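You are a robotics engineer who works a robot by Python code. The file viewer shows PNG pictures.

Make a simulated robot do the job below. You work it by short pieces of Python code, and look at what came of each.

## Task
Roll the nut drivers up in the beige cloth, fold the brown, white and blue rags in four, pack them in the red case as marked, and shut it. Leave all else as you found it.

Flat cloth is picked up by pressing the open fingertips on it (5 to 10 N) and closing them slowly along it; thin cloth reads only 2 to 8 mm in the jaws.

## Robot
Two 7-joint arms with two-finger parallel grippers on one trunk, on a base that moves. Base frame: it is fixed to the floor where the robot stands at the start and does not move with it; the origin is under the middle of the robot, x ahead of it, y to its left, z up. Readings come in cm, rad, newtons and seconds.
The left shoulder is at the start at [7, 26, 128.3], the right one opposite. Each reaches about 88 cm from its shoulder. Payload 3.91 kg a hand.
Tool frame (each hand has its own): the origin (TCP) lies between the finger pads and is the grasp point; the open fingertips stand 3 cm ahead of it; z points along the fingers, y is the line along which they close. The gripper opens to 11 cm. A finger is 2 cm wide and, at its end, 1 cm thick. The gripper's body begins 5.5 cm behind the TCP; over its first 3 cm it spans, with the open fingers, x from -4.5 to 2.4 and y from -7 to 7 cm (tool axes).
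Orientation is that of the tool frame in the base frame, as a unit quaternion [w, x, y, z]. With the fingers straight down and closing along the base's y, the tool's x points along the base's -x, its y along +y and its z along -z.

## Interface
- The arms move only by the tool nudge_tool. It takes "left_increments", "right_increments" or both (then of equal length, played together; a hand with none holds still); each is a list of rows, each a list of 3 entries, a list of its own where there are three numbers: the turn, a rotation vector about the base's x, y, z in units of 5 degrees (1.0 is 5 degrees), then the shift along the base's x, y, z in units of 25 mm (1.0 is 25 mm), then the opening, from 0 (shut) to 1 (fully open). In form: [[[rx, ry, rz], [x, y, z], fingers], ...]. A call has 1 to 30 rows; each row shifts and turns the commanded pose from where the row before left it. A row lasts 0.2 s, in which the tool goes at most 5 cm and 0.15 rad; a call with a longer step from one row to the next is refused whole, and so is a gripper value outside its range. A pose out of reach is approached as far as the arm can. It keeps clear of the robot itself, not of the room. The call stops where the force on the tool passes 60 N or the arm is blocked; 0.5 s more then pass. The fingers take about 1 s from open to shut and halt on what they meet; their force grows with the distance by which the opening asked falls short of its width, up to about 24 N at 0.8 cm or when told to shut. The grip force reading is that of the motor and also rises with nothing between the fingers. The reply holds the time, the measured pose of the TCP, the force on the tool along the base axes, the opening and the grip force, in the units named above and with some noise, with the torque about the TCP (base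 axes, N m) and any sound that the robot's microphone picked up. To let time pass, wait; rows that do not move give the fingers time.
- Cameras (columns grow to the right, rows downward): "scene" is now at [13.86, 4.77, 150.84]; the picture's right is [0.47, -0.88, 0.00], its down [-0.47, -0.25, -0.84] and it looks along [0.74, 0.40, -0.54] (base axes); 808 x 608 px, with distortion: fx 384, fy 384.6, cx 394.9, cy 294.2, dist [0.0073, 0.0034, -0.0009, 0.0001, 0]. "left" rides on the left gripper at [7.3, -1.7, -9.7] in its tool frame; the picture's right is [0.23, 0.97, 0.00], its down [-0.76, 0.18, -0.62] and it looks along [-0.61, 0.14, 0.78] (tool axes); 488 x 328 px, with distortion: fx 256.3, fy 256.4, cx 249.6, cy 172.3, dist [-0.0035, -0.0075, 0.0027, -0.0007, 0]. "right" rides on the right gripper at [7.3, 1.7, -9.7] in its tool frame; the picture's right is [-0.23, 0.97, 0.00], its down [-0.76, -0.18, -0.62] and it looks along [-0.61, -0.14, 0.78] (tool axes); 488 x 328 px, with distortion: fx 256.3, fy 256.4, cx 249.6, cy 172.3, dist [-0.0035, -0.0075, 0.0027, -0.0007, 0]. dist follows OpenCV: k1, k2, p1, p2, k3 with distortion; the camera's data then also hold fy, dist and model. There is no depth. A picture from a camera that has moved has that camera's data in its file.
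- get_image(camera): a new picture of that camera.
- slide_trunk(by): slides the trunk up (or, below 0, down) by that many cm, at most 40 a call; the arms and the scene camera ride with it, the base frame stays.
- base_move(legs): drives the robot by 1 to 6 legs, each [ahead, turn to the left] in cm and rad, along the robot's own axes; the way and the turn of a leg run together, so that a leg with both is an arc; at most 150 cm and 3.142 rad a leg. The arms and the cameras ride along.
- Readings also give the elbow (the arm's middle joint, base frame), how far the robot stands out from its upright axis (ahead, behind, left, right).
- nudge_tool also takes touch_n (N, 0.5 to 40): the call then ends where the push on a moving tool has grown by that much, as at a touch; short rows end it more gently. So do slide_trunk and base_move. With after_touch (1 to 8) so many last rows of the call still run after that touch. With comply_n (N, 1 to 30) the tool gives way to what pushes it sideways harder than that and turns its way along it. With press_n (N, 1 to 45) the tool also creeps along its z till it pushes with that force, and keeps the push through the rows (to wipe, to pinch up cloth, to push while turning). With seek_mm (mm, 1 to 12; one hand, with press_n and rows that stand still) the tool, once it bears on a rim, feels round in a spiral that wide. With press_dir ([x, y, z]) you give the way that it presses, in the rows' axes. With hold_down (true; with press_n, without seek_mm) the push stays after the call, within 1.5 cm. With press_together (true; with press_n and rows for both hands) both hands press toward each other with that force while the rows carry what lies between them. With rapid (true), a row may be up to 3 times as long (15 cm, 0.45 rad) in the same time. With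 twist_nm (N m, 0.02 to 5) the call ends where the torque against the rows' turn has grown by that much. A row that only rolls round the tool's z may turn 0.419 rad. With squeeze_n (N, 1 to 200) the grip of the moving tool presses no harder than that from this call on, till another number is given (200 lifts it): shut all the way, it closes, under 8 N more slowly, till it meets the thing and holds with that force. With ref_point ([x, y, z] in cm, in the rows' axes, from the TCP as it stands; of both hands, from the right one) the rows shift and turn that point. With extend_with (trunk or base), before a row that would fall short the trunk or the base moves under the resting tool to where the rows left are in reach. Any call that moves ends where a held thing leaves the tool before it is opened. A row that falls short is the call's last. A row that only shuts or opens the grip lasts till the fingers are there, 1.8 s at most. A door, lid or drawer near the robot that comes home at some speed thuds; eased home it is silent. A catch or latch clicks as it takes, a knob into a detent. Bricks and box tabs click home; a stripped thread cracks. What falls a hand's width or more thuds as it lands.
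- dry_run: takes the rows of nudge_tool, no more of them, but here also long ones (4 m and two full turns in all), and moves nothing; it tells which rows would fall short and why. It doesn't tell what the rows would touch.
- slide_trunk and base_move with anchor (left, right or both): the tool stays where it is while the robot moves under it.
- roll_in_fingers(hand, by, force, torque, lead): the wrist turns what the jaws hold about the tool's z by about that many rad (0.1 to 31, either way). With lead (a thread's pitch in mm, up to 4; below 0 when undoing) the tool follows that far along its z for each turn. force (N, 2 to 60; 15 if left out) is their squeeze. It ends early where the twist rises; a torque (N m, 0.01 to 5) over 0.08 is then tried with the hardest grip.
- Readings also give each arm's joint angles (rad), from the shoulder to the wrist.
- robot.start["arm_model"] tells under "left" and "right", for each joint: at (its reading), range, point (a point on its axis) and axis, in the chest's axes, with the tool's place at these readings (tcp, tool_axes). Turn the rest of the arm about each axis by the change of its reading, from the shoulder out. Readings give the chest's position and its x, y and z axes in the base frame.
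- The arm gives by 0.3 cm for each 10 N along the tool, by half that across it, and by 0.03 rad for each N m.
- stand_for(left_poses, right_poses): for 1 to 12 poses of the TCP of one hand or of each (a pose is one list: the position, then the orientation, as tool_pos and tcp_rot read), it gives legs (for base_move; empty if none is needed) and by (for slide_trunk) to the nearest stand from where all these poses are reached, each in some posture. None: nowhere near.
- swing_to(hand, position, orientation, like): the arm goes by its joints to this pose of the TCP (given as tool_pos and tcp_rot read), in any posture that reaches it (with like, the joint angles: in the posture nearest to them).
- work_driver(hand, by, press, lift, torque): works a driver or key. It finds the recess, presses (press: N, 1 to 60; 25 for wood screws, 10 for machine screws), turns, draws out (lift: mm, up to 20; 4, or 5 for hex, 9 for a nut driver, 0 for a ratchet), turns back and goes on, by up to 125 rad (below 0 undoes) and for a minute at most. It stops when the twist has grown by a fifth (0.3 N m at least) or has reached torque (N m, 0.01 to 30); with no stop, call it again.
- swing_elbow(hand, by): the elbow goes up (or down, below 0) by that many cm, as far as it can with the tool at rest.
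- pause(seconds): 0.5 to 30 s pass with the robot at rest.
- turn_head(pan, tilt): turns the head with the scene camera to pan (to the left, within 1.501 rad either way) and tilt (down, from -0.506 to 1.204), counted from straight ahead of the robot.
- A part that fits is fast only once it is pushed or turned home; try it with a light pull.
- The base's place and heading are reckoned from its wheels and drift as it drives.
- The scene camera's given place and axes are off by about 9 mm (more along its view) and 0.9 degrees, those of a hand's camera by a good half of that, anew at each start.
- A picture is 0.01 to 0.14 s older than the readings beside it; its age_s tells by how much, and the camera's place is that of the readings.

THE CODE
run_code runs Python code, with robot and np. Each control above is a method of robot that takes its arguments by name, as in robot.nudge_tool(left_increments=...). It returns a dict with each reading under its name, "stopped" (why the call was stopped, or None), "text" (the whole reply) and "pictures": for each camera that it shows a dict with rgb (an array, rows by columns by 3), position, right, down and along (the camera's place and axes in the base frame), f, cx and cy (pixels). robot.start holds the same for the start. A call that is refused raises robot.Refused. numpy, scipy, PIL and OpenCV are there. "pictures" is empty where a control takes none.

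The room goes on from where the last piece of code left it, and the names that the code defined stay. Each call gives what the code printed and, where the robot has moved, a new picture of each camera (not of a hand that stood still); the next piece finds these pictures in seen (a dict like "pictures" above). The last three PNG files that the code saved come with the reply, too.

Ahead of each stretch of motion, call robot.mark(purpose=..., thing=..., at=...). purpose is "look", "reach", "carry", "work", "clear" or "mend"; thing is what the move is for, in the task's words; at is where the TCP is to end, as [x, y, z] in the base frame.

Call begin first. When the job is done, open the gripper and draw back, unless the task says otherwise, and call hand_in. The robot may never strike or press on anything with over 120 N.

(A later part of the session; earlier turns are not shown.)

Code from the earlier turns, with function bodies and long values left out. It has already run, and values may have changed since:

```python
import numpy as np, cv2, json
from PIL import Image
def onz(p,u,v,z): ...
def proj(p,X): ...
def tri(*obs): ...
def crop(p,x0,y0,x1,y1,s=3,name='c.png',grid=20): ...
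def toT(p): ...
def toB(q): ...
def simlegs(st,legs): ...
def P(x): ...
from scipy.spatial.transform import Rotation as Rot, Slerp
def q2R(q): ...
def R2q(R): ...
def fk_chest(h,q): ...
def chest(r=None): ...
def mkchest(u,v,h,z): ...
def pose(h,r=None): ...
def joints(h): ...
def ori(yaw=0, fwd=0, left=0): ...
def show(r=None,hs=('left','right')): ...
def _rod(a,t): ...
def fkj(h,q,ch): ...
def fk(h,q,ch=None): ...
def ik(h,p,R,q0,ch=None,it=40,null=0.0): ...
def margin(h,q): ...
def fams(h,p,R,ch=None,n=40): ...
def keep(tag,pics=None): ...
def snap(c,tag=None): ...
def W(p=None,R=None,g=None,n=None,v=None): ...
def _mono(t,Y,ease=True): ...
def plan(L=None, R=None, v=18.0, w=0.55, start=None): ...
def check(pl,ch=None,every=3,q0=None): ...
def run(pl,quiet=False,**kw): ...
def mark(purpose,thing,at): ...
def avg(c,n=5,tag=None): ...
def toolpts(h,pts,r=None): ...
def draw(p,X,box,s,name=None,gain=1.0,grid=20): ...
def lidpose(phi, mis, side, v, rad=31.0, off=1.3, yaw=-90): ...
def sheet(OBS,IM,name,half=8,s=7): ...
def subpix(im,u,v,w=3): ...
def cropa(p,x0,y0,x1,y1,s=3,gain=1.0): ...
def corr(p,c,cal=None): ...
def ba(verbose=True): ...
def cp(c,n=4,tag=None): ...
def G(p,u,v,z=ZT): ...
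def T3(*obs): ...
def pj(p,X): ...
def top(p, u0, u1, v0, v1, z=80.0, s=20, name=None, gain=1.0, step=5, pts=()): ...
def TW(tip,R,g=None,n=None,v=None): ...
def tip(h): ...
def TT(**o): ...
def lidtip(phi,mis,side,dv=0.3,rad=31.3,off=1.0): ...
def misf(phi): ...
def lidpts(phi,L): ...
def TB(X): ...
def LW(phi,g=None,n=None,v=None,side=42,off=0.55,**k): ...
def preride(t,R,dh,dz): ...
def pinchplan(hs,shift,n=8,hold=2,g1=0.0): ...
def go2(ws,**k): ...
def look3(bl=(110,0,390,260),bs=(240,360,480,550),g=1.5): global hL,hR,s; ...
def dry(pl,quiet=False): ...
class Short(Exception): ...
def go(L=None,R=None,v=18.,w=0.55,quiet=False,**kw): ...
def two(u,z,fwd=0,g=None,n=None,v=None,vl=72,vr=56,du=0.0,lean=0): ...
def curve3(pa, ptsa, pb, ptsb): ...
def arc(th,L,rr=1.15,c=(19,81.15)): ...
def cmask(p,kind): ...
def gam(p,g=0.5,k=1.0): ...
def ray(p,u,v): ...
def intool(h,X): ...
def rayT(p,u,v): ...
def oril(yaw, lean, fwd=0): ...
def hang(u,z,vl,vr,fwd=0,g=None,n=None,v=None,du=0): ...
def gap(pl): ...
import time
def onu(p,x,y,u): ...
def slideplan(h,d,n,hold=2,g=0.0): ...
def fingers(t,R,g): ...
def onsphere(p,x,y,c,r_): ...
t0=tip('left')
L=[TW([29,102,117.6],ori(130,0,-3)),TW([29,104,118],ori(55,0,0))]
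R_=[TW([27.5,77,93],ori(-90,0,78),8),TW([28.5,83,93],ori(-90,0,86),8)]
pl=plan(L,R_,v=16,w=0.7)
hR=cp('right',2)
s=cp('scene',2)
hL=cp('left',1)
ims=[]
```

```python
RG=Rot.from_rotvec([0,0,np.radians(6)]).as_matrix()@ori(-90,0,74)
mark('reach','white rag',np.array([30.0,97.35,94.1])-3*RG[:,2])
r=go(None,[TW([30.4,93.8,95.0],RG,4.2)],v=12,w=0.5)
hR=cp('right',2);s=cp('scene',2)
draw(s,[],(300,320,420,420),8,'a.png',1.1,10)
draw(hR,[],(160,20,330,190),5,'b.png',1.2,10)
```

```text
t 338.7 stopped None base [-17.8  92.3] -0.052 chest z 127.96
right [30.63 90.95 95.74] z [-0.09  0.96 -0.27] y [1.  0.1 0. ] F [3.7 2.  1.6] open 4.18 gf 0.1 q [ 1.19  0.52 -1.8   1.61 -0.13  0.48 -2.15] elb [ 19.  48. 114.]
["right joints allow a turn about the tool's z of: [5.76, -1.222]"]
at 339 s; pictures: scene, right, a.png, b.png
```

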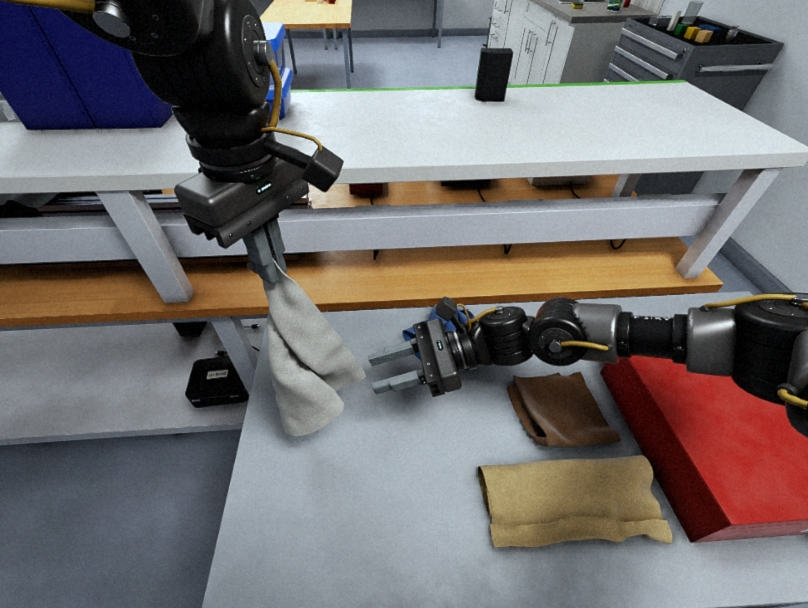

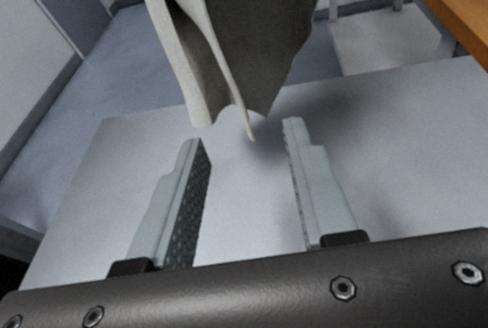

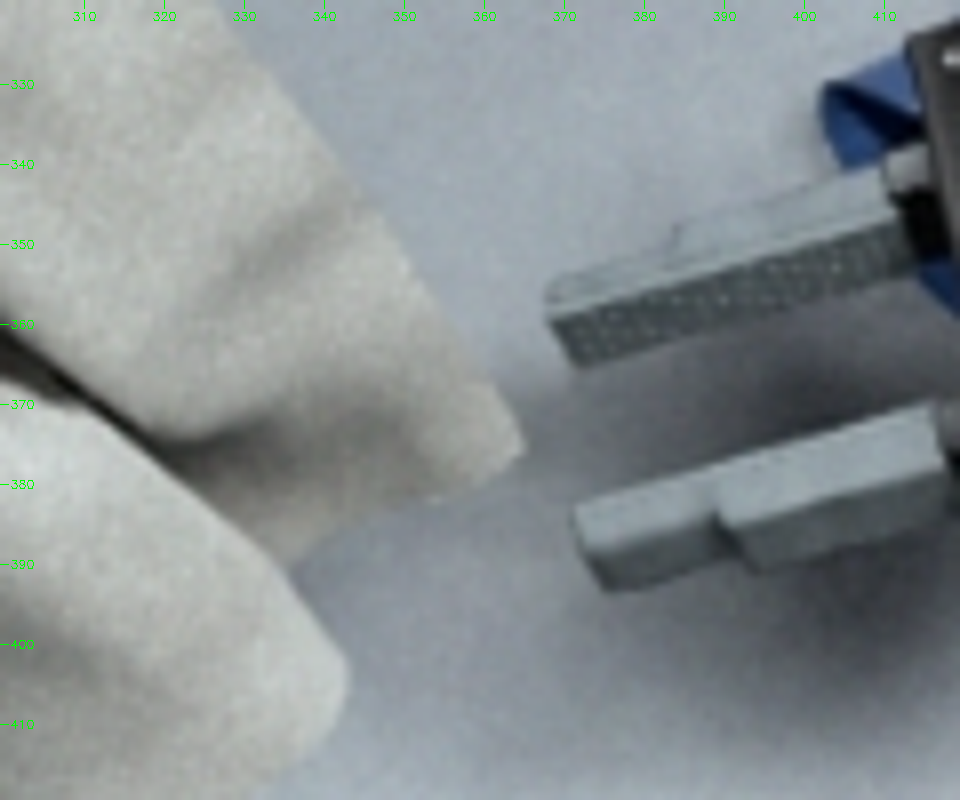

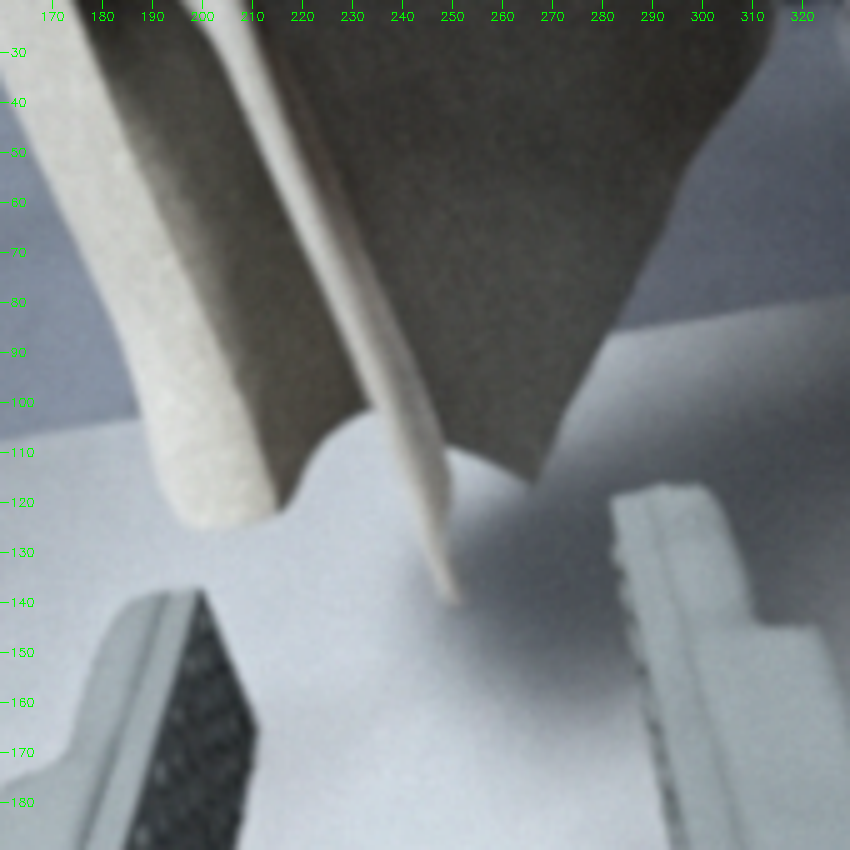

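```python
C,e=T3((s,365,376),(hR,250,141));print(C,e,intool('right',C))
t1=C+1.8*RG[:,2]+1.0*RG[:,0];print(t1)
r=go(None,[TW(t1,RG,3.2,n=3),TW(t1,RG,0,n=4),W(n=2)],v=10,w=0.5)
hR=cp('right',2);s=cp('scene',2)
draw(s,[],(300,320,420,420),6,'a.png',1.1,10)
draw(hR,[],(160,20,330,190),4,'b.png',1.2,10)
```

```text
[30.48 94.75 94.12] [0.12, 0.12] [-0.51  0.22  4.1 ]
[30.27032548 96.74491983 94.58511446]
t 342.9 stopped None base [-17.8  92.3] -0.052 chest z 127.96
right [30.58 93.92 95.4 ] z [-0.11  0.96 -0.27] y [ 0.99  0.11 -0.01] F [3.5 1.8 1.7] open 0.2 gf 16.8 q [ 1.18  0.45 -1.79  1.57 -0.14  0.46 -2.14] elb [ 20.  51. 114.]
["right joints allow a turn about the tool's z of: [5.76, -1.222]"]
at 343 s; pictures: scene, right, a.png, b.png
```

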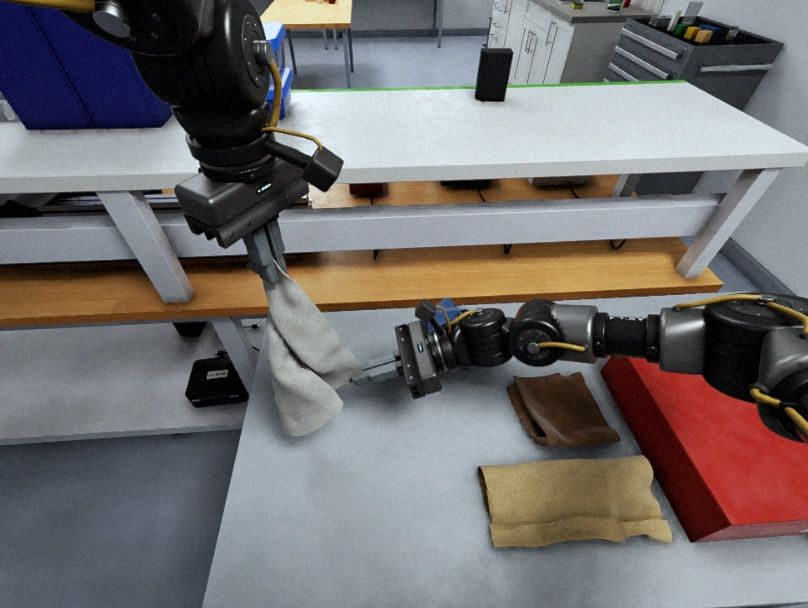

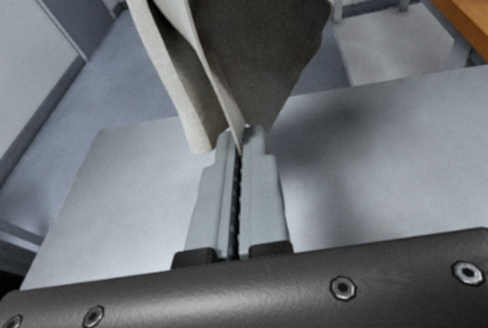

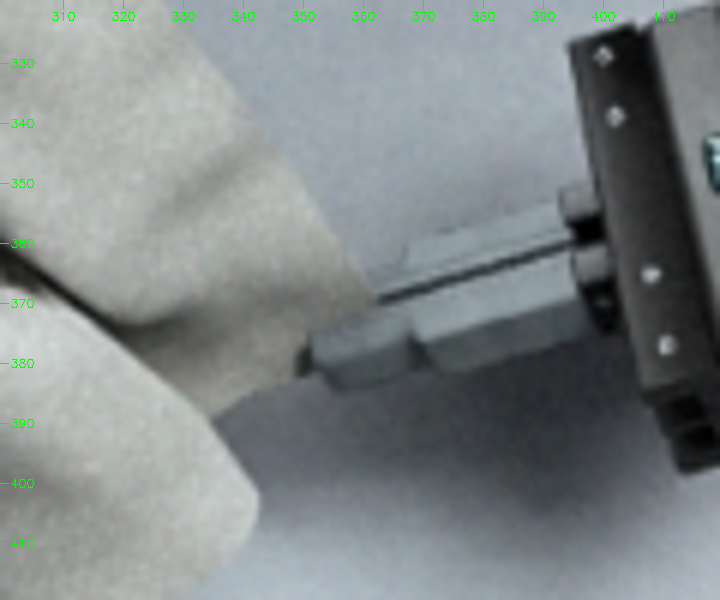

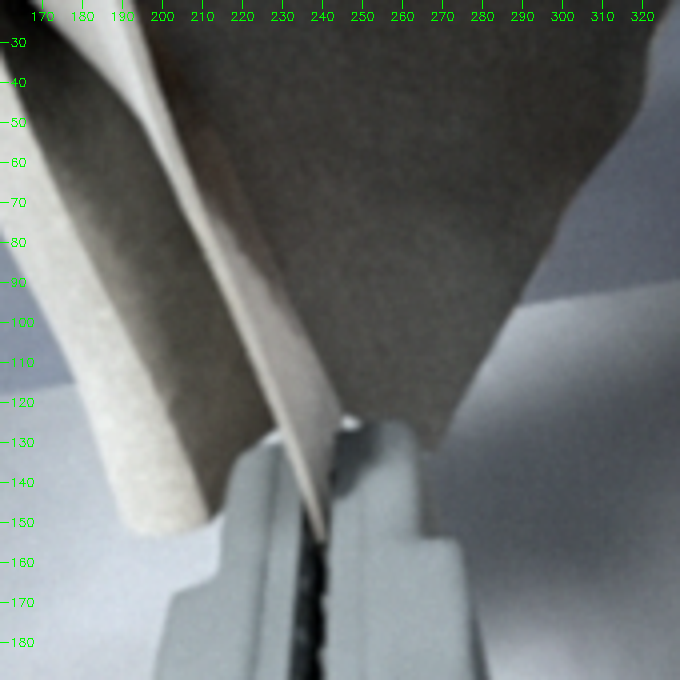

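```python
mark('mend','white rag',[30,105.9,95.4])
L=[TW([29.5,109,114],ori(75,0,-15)),TW([30,112,107],ori(90,0,-40)),TW([30,109,99.5],ori(90,0,-60)),TW([30,103,94.6],ori(90,0,-72))]
R_=[TW([30,91,100],ori(-88,0,50)),TW([30,88.5,109],ori(-90,0,25)),TW([30,91,115.3],ori(-90,0,10)),TW([30,94,117],ori(-90,0,3))]
pl=plan(L,R_,v=15,w=0.6);check(pl);print(gap(pl))
if gap(pl).max()<24.9:
    r=go(L,R_,v=15,w=0.6)
    s=cp('scene',1);a=draw(s,[],(260,250,440,450),4,gain=1.1,grid=10)
    r=go([W(g=4.5,n=4),W(n=3)],None)
    time.sleep(1.5)
    hL=cp('left',2);s=cp('scene',2);hR=cp('right',1)
    Image.fromarray(np.hstack([a,draw(s,[],(260,250,440,450),4,gain=1.1,grid=10)])).save('a.png')
    draw(hL,[],(130,0,370,230),4,'b.png',1.2,10)
```

```text
left rows 15 worst (np.float64(0.0), 15) min margin 0.37 q end [ 1.06  0.95 -1.64  1.8  -0.23  0.5  -2.26] elbow [ 12. 126. 116.] [ 18. 149. 153.]
right rows 15 worst (np.float64(0.0), 15) min margin 0.32 q end [ 2.22 -0.08 -1.88  1.57 -1.14  0.65 -1.49] elbow [ 19.  47. 114.] [ 23.  70. 150.]
[24.5 24.  23.4 23.  22.8 22.5 22.5 22.8 23.2 23.6 23.5 23.5 24.  23.9
 24.  24.1]
t 346.4 stopped None base [-17.8  92.3] -0.052 chest z 127.97
left [ 29.97 105.99  95.6 ] z [ 0.01 -0.95 -0.3 ] y [-1.   -0.01 -0.  ] F [-0.9 -1.4  2.9] open 0.33 gf 24.3 q [ 1.28  0.92 -2.03  1.81  0.07  0.5  -2.15] elb [ 16. 145. 120.]
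right [ 29.95  93.95 119.95] z [ 0.    0.05 -1.  ] y [1. 0. 0.] F [-0.1  1.1 -3.5] open 0.2 gf 16.6 q [ 2.2  -0.08 -1.85  1.56 -1.18  0.63 -1.51] elb [ 19.  70. 149.]
["left joints allow a turn about the tool's z of: [0.873, -5.411]", "right joints allow a turn about the tool's z of: [4.538, -1.92]"]
t 349.1 stopped None base [-17.8  92.3] -0.052 chest z 127.97
left [ 30.04 105.96  95.61] z [ 0.   -0.95 -0.3 ] y [-1. -0. -0.] F [-0.9 -0.7 -1. ] open 4.53 gf 0.0 q [ 1.28  0.92 -2.03  1.8   0.07  0.51 -2.15] elb [ 16. 145. 120.]
["left joints allow a turn about the tool's z of: [0.873, -5.411]"]
at 351 s; pictures: scene, right, left, a.png, b.png
```

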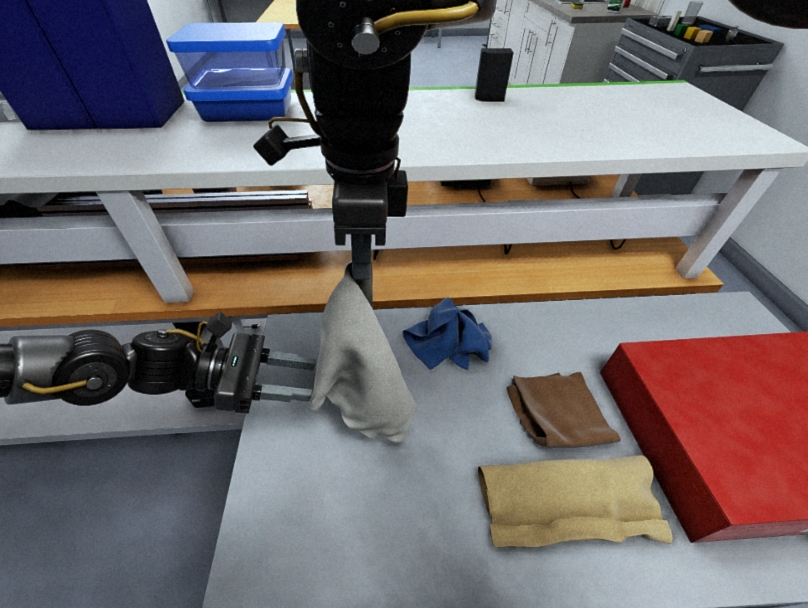

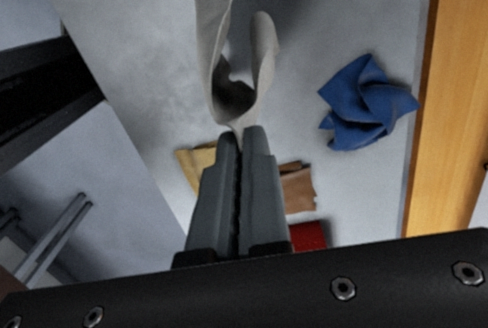

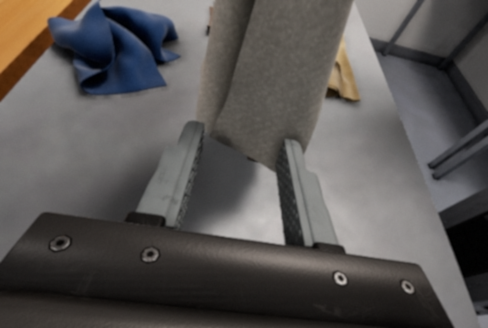

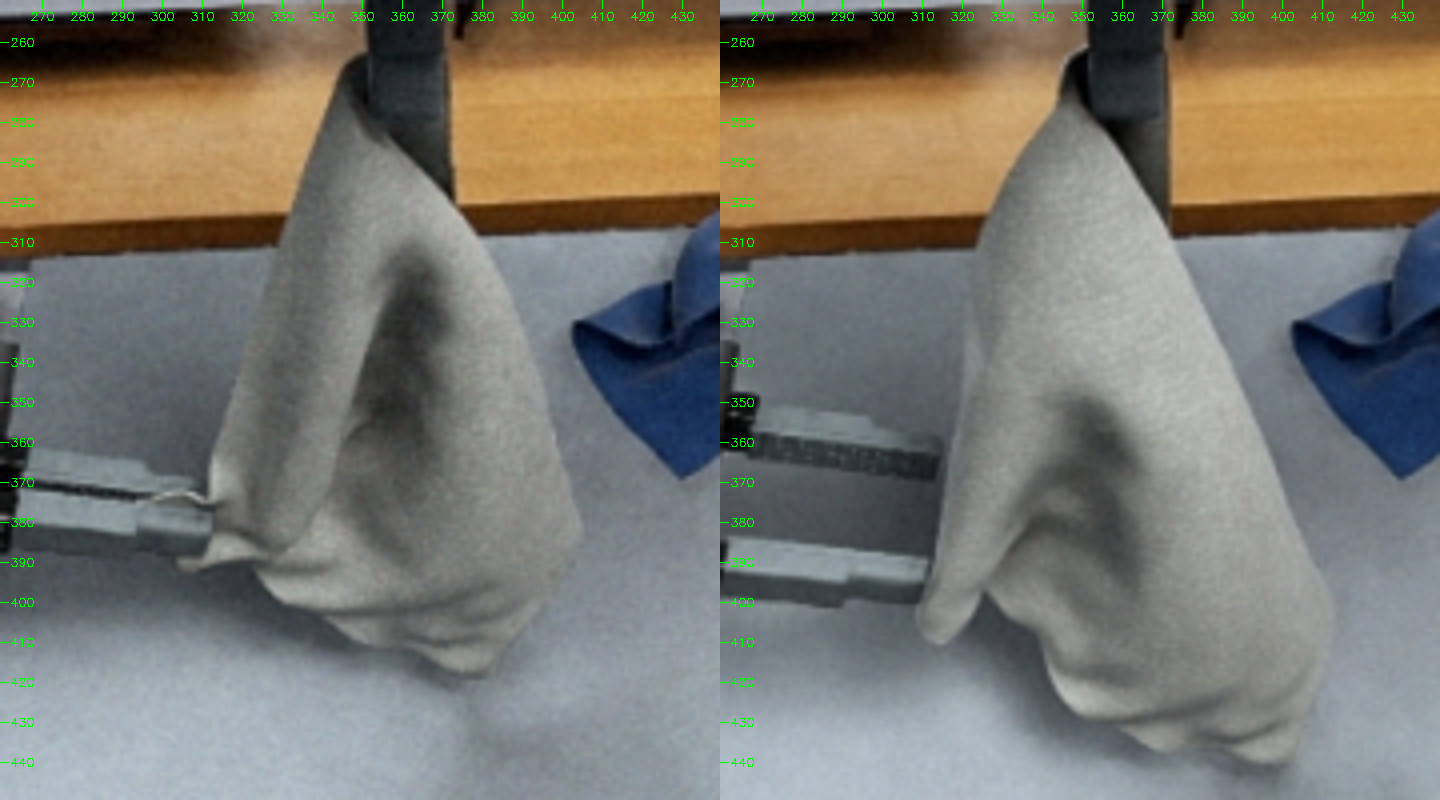

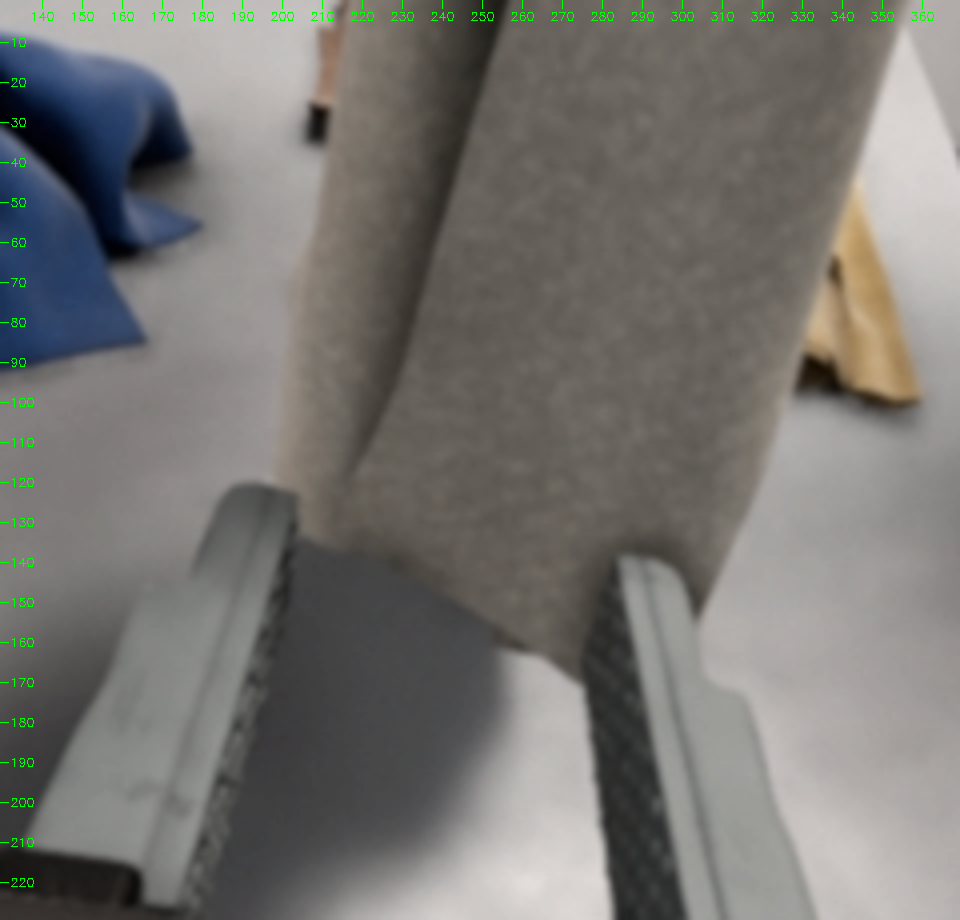

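```python
print(curve3(hL,[(211,134),(230,140),(255,157),(275,170)],s,[(322,340),(316,370),(312,390),(308,404),(314,410),(325,397)]))
def Rz(d): return Rot.from_rotvec([0,0,np.radians(d)]).as_matrix()
mark('reach','white rag',[27,104,93])
RL=Rz(-22)@ori(90,0,-76)
L=[TW([30.5,108.5,95],Rz(-8)@ori(90,0,-74),5),TW([29,108,93.5],RL,6)]
R_=[TW([30.5,93.5,118.5],ori(-65,0,3)),TW([32,93,118.8],ori(-25,0,0))]
pl=plan(L,R_,v=12,w=0.5);check(pl)
r=go(L,R_,v=12,w=0.5)
time.sleep(3)
hL=cp('left',2);s=cp('scene',2);hR=cp('right',1)
draw(s,[],(260,250,440,460),5,'a.png',gain=1.1,grid=10)
Image.fromarray(np.hstack([draw(hL,[],(130,0,370,230),3,gain=1.2),draw(hR,[],(130,0,370,230),3,gain=1.2)])).save('b.png')
```

```text
[([32.0, 102.8, 94.6], 0.02), ([30.8, 102.9, 94.4], 0.03), ([29.1, 103.2, 93.7], 0.01), ([27.6, 103.5, 93.2], 0.0)]
left rows 13 worst (np.float64(0.0), 13) min margin 0.53 q end [ 1.27  0.82 -1.94  1.45 -0.3   1.09 -2.47] elbow [ 14. 142. 118.] [ 18. 146. 119.]
right rows 13 worst (np.float64(0.0), 13) min margin 0.25 q end [ 2.36 -0.15 -2.11  1.49 -0.94  0.82 -2.63] elbow [ 16.  70. 150.] [ 19.  73. 153.]
t 354.2 stopped None base [-17.8  92.3] -0.052 chest z 127.97
left [ 29.98 110.63  94.18] z [-0.36 -0.9  -0.25] y [-0.93  0.37 -0.  ] F [-0.6 -0.7 -0.7] open 5.9 gf 0.0 q [ 1.35  0.8  -2.13  1.47 -0.04  1.09 -2.33] elb [ 19. 142. 120.]
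right [ 32.   93.  121.8] z [ 0. -0. -1.] y [0.42 0.91 0.  ] F [ 0.   0.3 -0.4] open 0.2 gf 16.1 q [ 2.35 -0.15 -2.09  1.49 -0.98  0.81 -2.65] elb [ 16.  73. 153.]
["left joints allow a turn about the tool's z of: [1.047, -6.109]", "right joints allow a turn about the tool's z of: [5.76, -0.698]"]
at 358 s; pictures: scene, right, left, a.png, b.png
```

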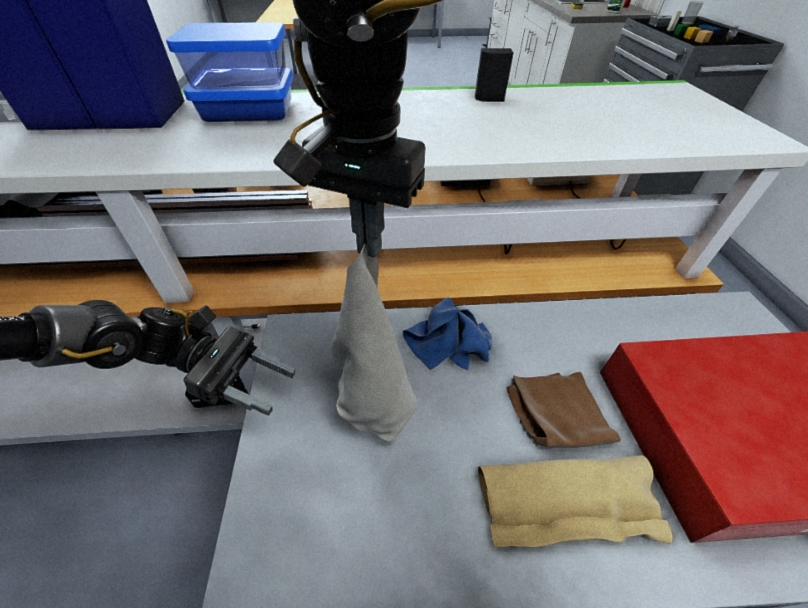

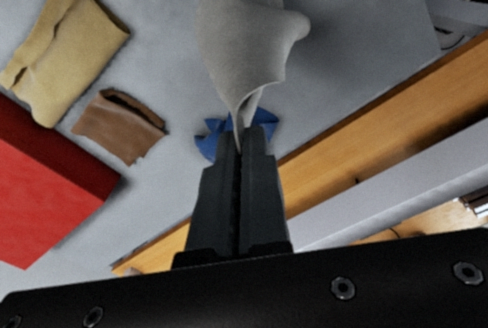

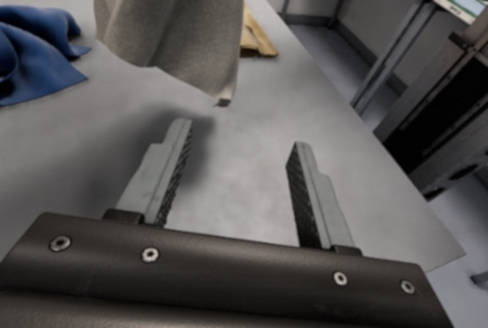

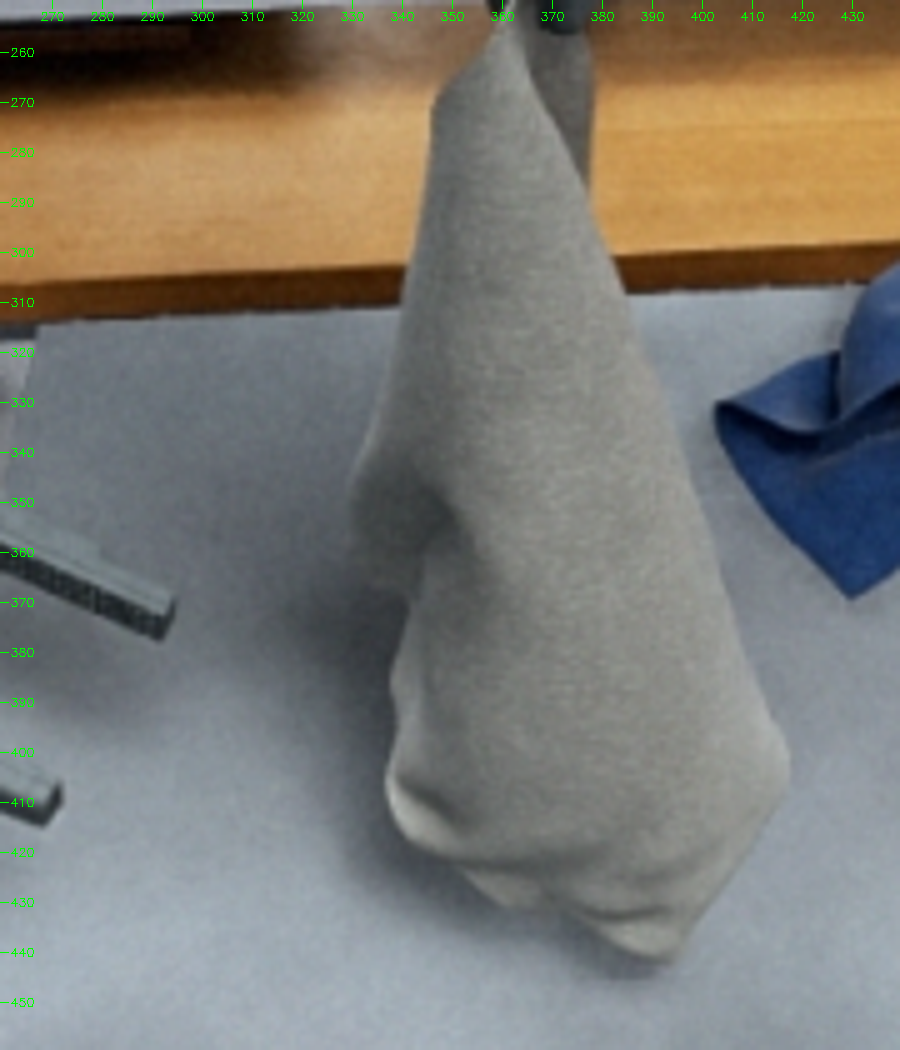

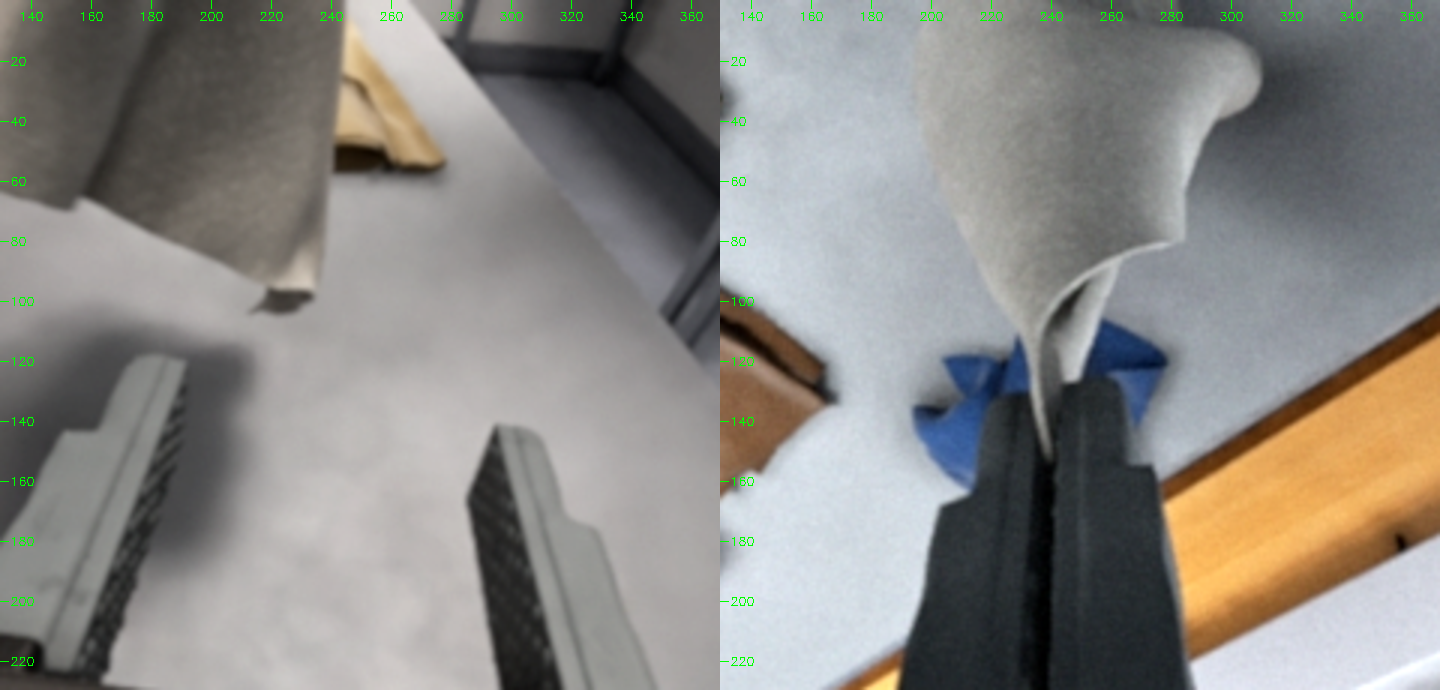

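```python
draw(gam(hL,0.8,1.3),[],(70,0,270,130),7,'b.png',grid=10)
print(curve3(hL,[(155,65),(175,76),(200,88),(220,96),(234,97)],s,[(345,330),(335,338),(330,350),(333,365),(341,369),(338,385),(337,405),(342,417),(352,423)]))
for px in [(155,65),(98,40),(152,70)]: print(px,onsphere(hL,*px,tip('right'),26.8))
```

```text
[([32.9, 99.0, 92.8], 0.0), ([31.5, 99.3, 92.0], 0.02), ([29.6, 99.5, 91.1], 0.03), ([27.7, 99.6, 90.2], 0.01), ([26.1, 98.8, 89.4], 0.0)]
(155, 65) [array([32.9, 98.8, 92.7]), array([ 33.9, 114. , 102.2])]
(98, 40) [array([36.7, 95.3, 92.5]), array([ 34.4, 114.3, 102.7])]
(152, 70) [array([33.2, 99.9, 92.9]), array([ 33.9, 113.8, 102.1])]
at 358 s; pictures: b.png
```

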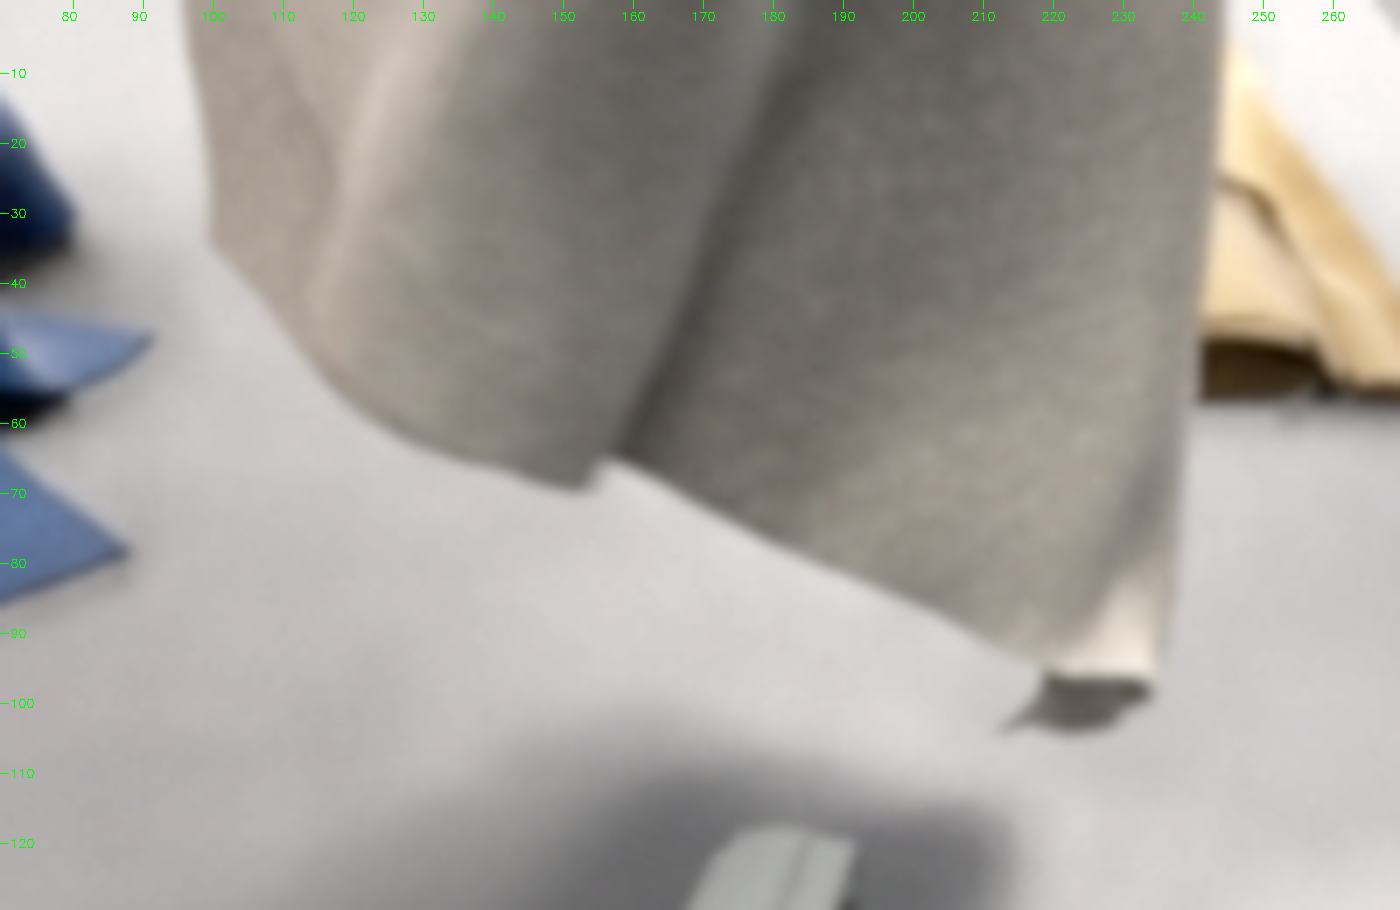

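```python
print(T3((hL,153,70),(hR,305,35)),pj(hR,[[33.2,99.9,92.9],[36.7,95.3,92.5],[26.1,98.8,89.4]]).round(0),pj(s,[[33.2,99.9,92.9]]).round(0))
RL=Rz(15)@ori(90,0,-78)
L=[TW([28.5,107,94],Rz(-3)@ori(90,0,-77),6),TW([29,104,94],RL,6)]
R_=[TW([29,92.5,119.3],ori(-60,0,0)),TW([26,92,119.5],ori(-100,0,0))]
pl=plan(L,R_,v=12,w=0.5);check(pl)
r=go(L,R_,v=12,w=0.5)
time.sleep(3)
hL=cp('left',2);s=cp('scene',2);hR=cp('right',1)
draw(s,[],(280,260,460,480),5,'a.png',gain=1.1,grid=10)
Image.fromarray(np.hstack([draw(hL,[],(130,0,370,230),4,gain=1.2),draw(hR,[],(130,0,370,230),4,gain=1.2)])).save('b.png')
```

```text
(array([34.6 , 99.71, 93.41]), [1.56, 1.56]) [[295.  11.]
 [280.  57.]
 [253. -38.]] [[335. 368.]]
left rows 14 worst (np.float64(0.0), 14) min margin 0.45 q end [ 0.83  1.03 -1.59  1.93  0.06  0.3  -2.26] elbow [  9. 142. 113.] [ 19. 148. 120.]
right rows 14 worst (np.float64(0.0), 14) min margin 0.25 q end [ 2.32 -0.04 -1.86  1.72 -1.13  0.7  -1.21] elbow [ 16.  69. 153.] [ 16.  73. 153.]
t 361.4 stopped None base [-17.8  92.3] -0.052 chest z 127.97
left [ 28.3  106.85  94.54] z [ 0.25 -0.94 -0.21] y [-0.97 -0.26  0.01] F [-0.9 -0.9 -0.9] open 5.9 gf 0.1 q [ 1.07  1.01 -1.94  1.93  0.26  0.29 -2.19] elb [ 11. 147. 116.]
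right [ 26.04  91.99 122.46] z [ 0. -0. -1.] y [ 0.98 -0.17  0.  ] F [ 0.1  0.3 -0.2] open 0.2 gf 16.6 q [ 2.29 -0.03 -1.81  1.71 -1.19  0.67 -1.23] elb [ 17.  69. 152.]
["left joints allow a turn about the tool's z of: [0.873, -5.236]", "right joints allow a turn about the tool's z of: [4.189, -1.92]"]
at 365 s; pictures: scene, right, left, a.png, b.png
```

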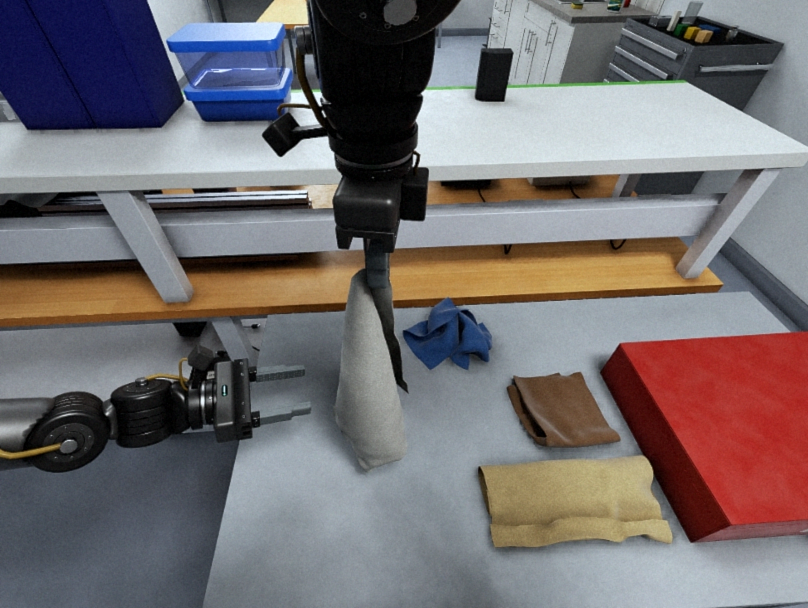

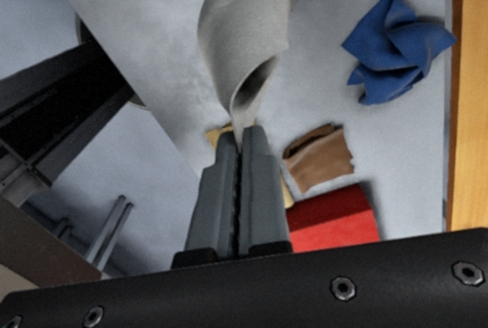

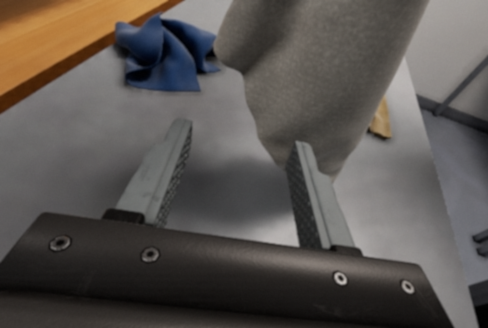

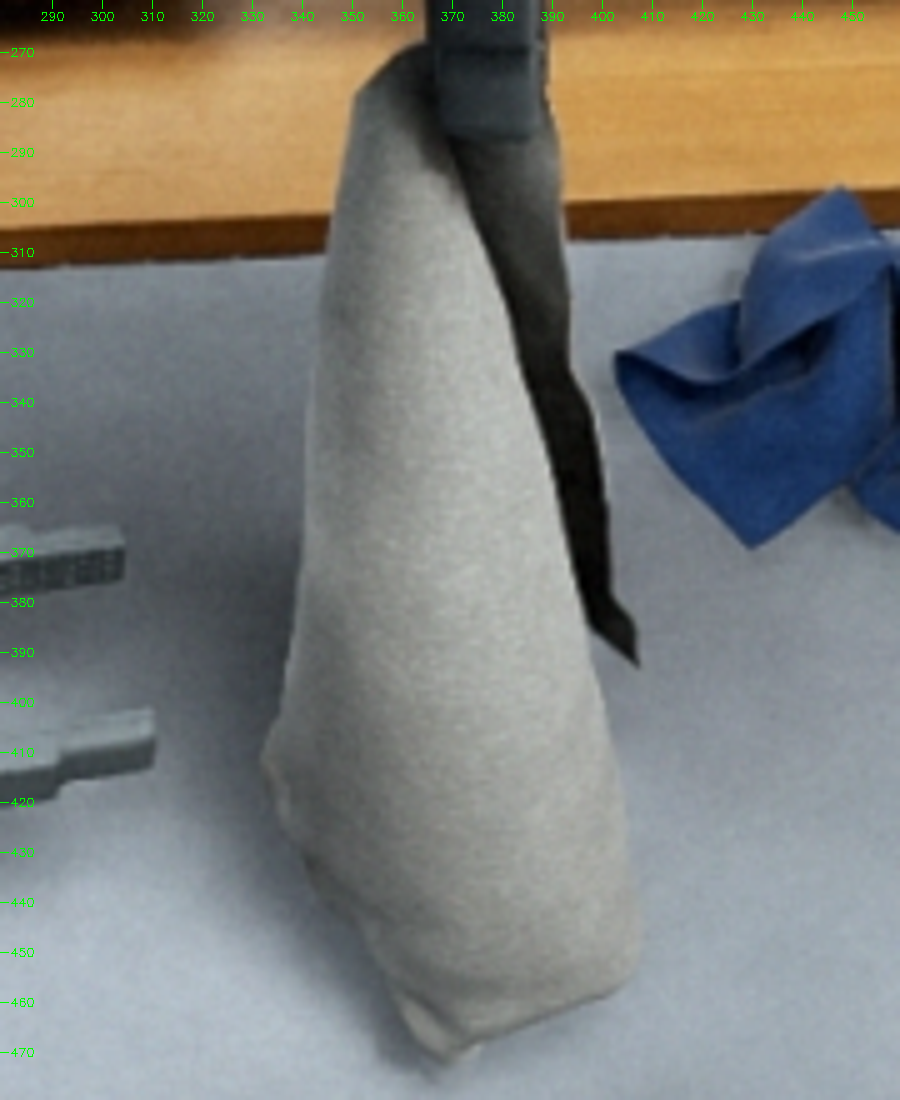

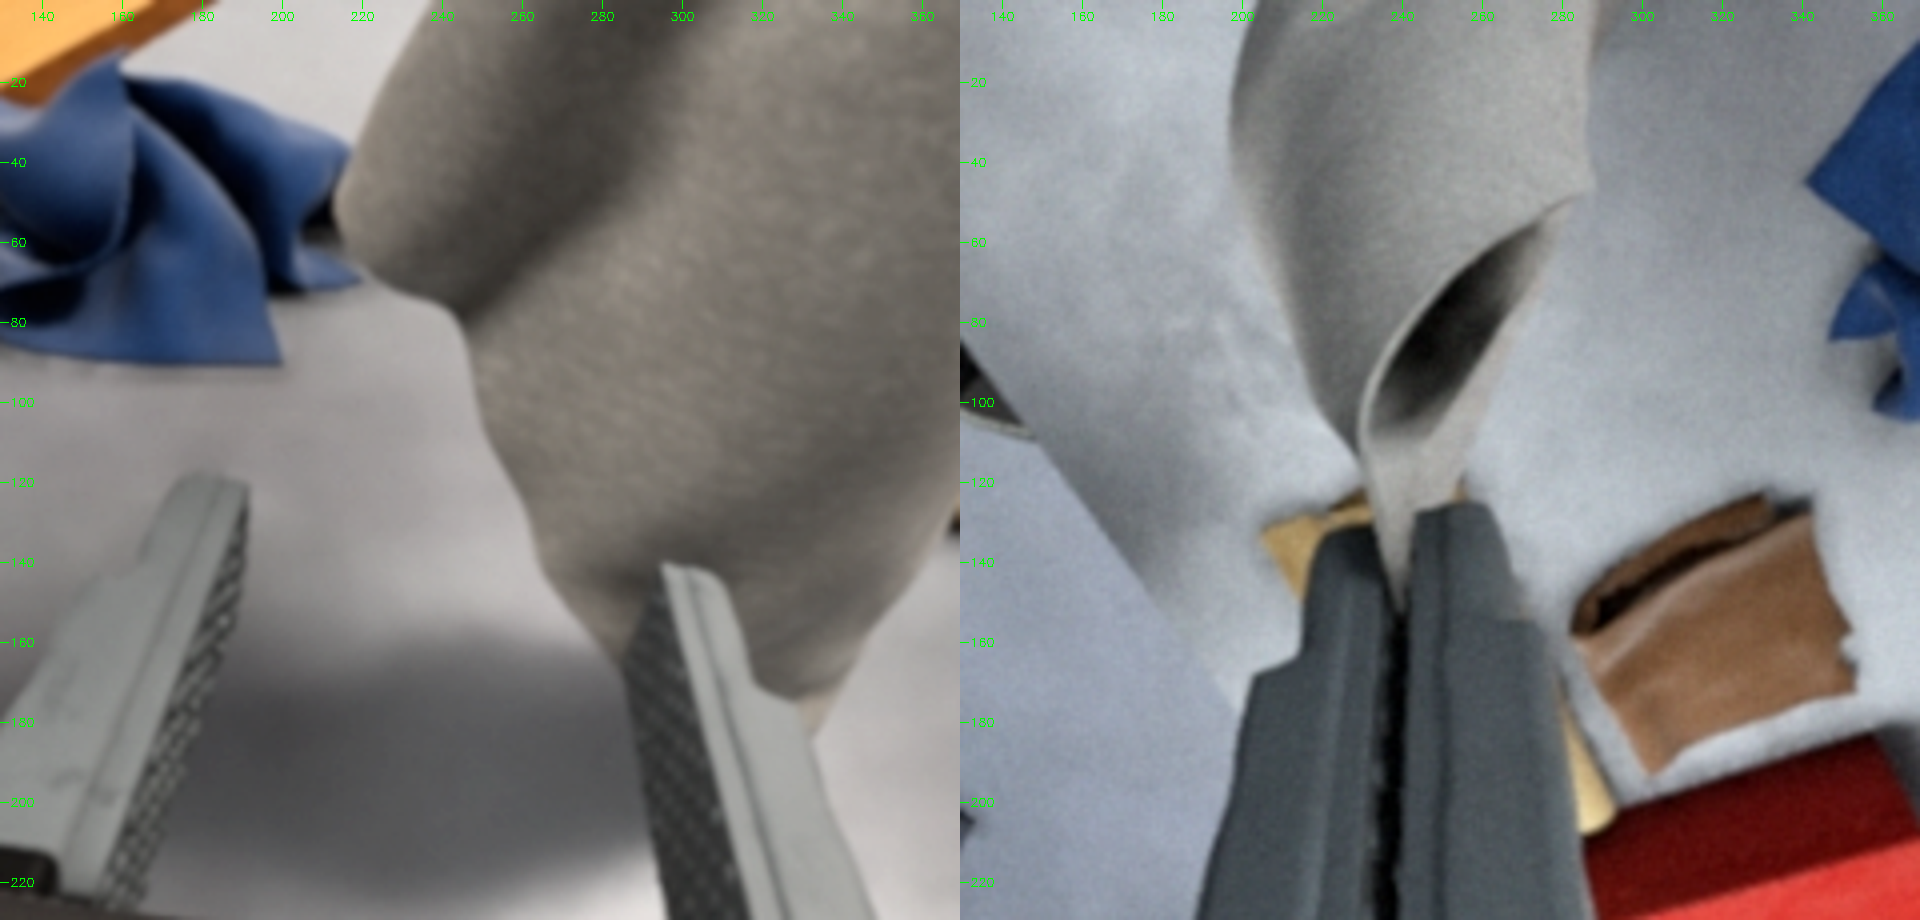

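```python
print(onsphere(s,407,392,tip('right'),26.8))
RL=ori(90,0,-80)
L=[TW([28,104.5,94.3],Rz(8)@ori(90,0,-79),6),TW([27.5,104,94.5],RL,6)]
R_=[TW([29,91.5,119.5],ori(-165,0,0)),TW([32,91,119.5],ori(-232,0,0))]
pl=plan(L,R_,v=12,w=0.65);check(pl)
r=go(L,R_,v=12,w=0.65)
time.sleep(3)
hL=cp('left',2);s=cp('scene',3);hR=cp('right',1)
draw(gam(s,0.7,1.1),[],(300,240,460,450),5,'a.png',grid=10)
Image.fromarray(np.hstack([draw(gam(hL,0.8,1.2),[],(130,0,370,230),4),draw(hR,[],(130,0,370,230),4,gain=1.2)])).save('b.png')
```

```text
[array([28. , 88.2, 93. ]), array([  3.9,  90.9, 134.5])]
left rows 18 worst (np.float64(0.0), 18) min margin 0.59 q end [ 0.91  0.99 -1.57  1.8  -0.13  0.61 -2.31] elbow [  9. 147. 114.] [ 11. 148. 116.]
right rows 18 worst (np.float64(0.0), 18) min margin 0.29 q end [ 2.28 -0.08 -1.96  1.49 -1.18  0.75  0.86] elbow [ 17.  69. 152.] [ 17.  70. 153.]
t 372.4 stopped None base [-17.8  92.3] -0.052 chest z 127.93
left [ 27.41 106.89  95.04] z [ 0.01 -0.99 -0.17] y [-1.   -0.01  0.  ] F [-1.1 -0.8 -1.1] open 5.9 gf 0.1 q [ 1.16  0.96 -2.    1.8   0.18  0.6  -2.2 ] elb [ 14. 146. 117.]
right [ 31.96  90.94 122.52] z [ 0.  0. -1.] y [-0.79 -0.62 -0.  ] F [ 0.2  0.3 -0.4] open 0.2 gf 16.4 q [ 2.27 -0.07 -1.94  1.49 -1.21  0.73  0.85] elb [ 18.  70. 151.]
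["left joints allow a turn about the tool's z of: [0.873, -5.411]", "right joints allow a turn about the tool's z of: [2.094, -4.189]"]
at 376 s; pictures: scene, right, left, a.png, b.png
```

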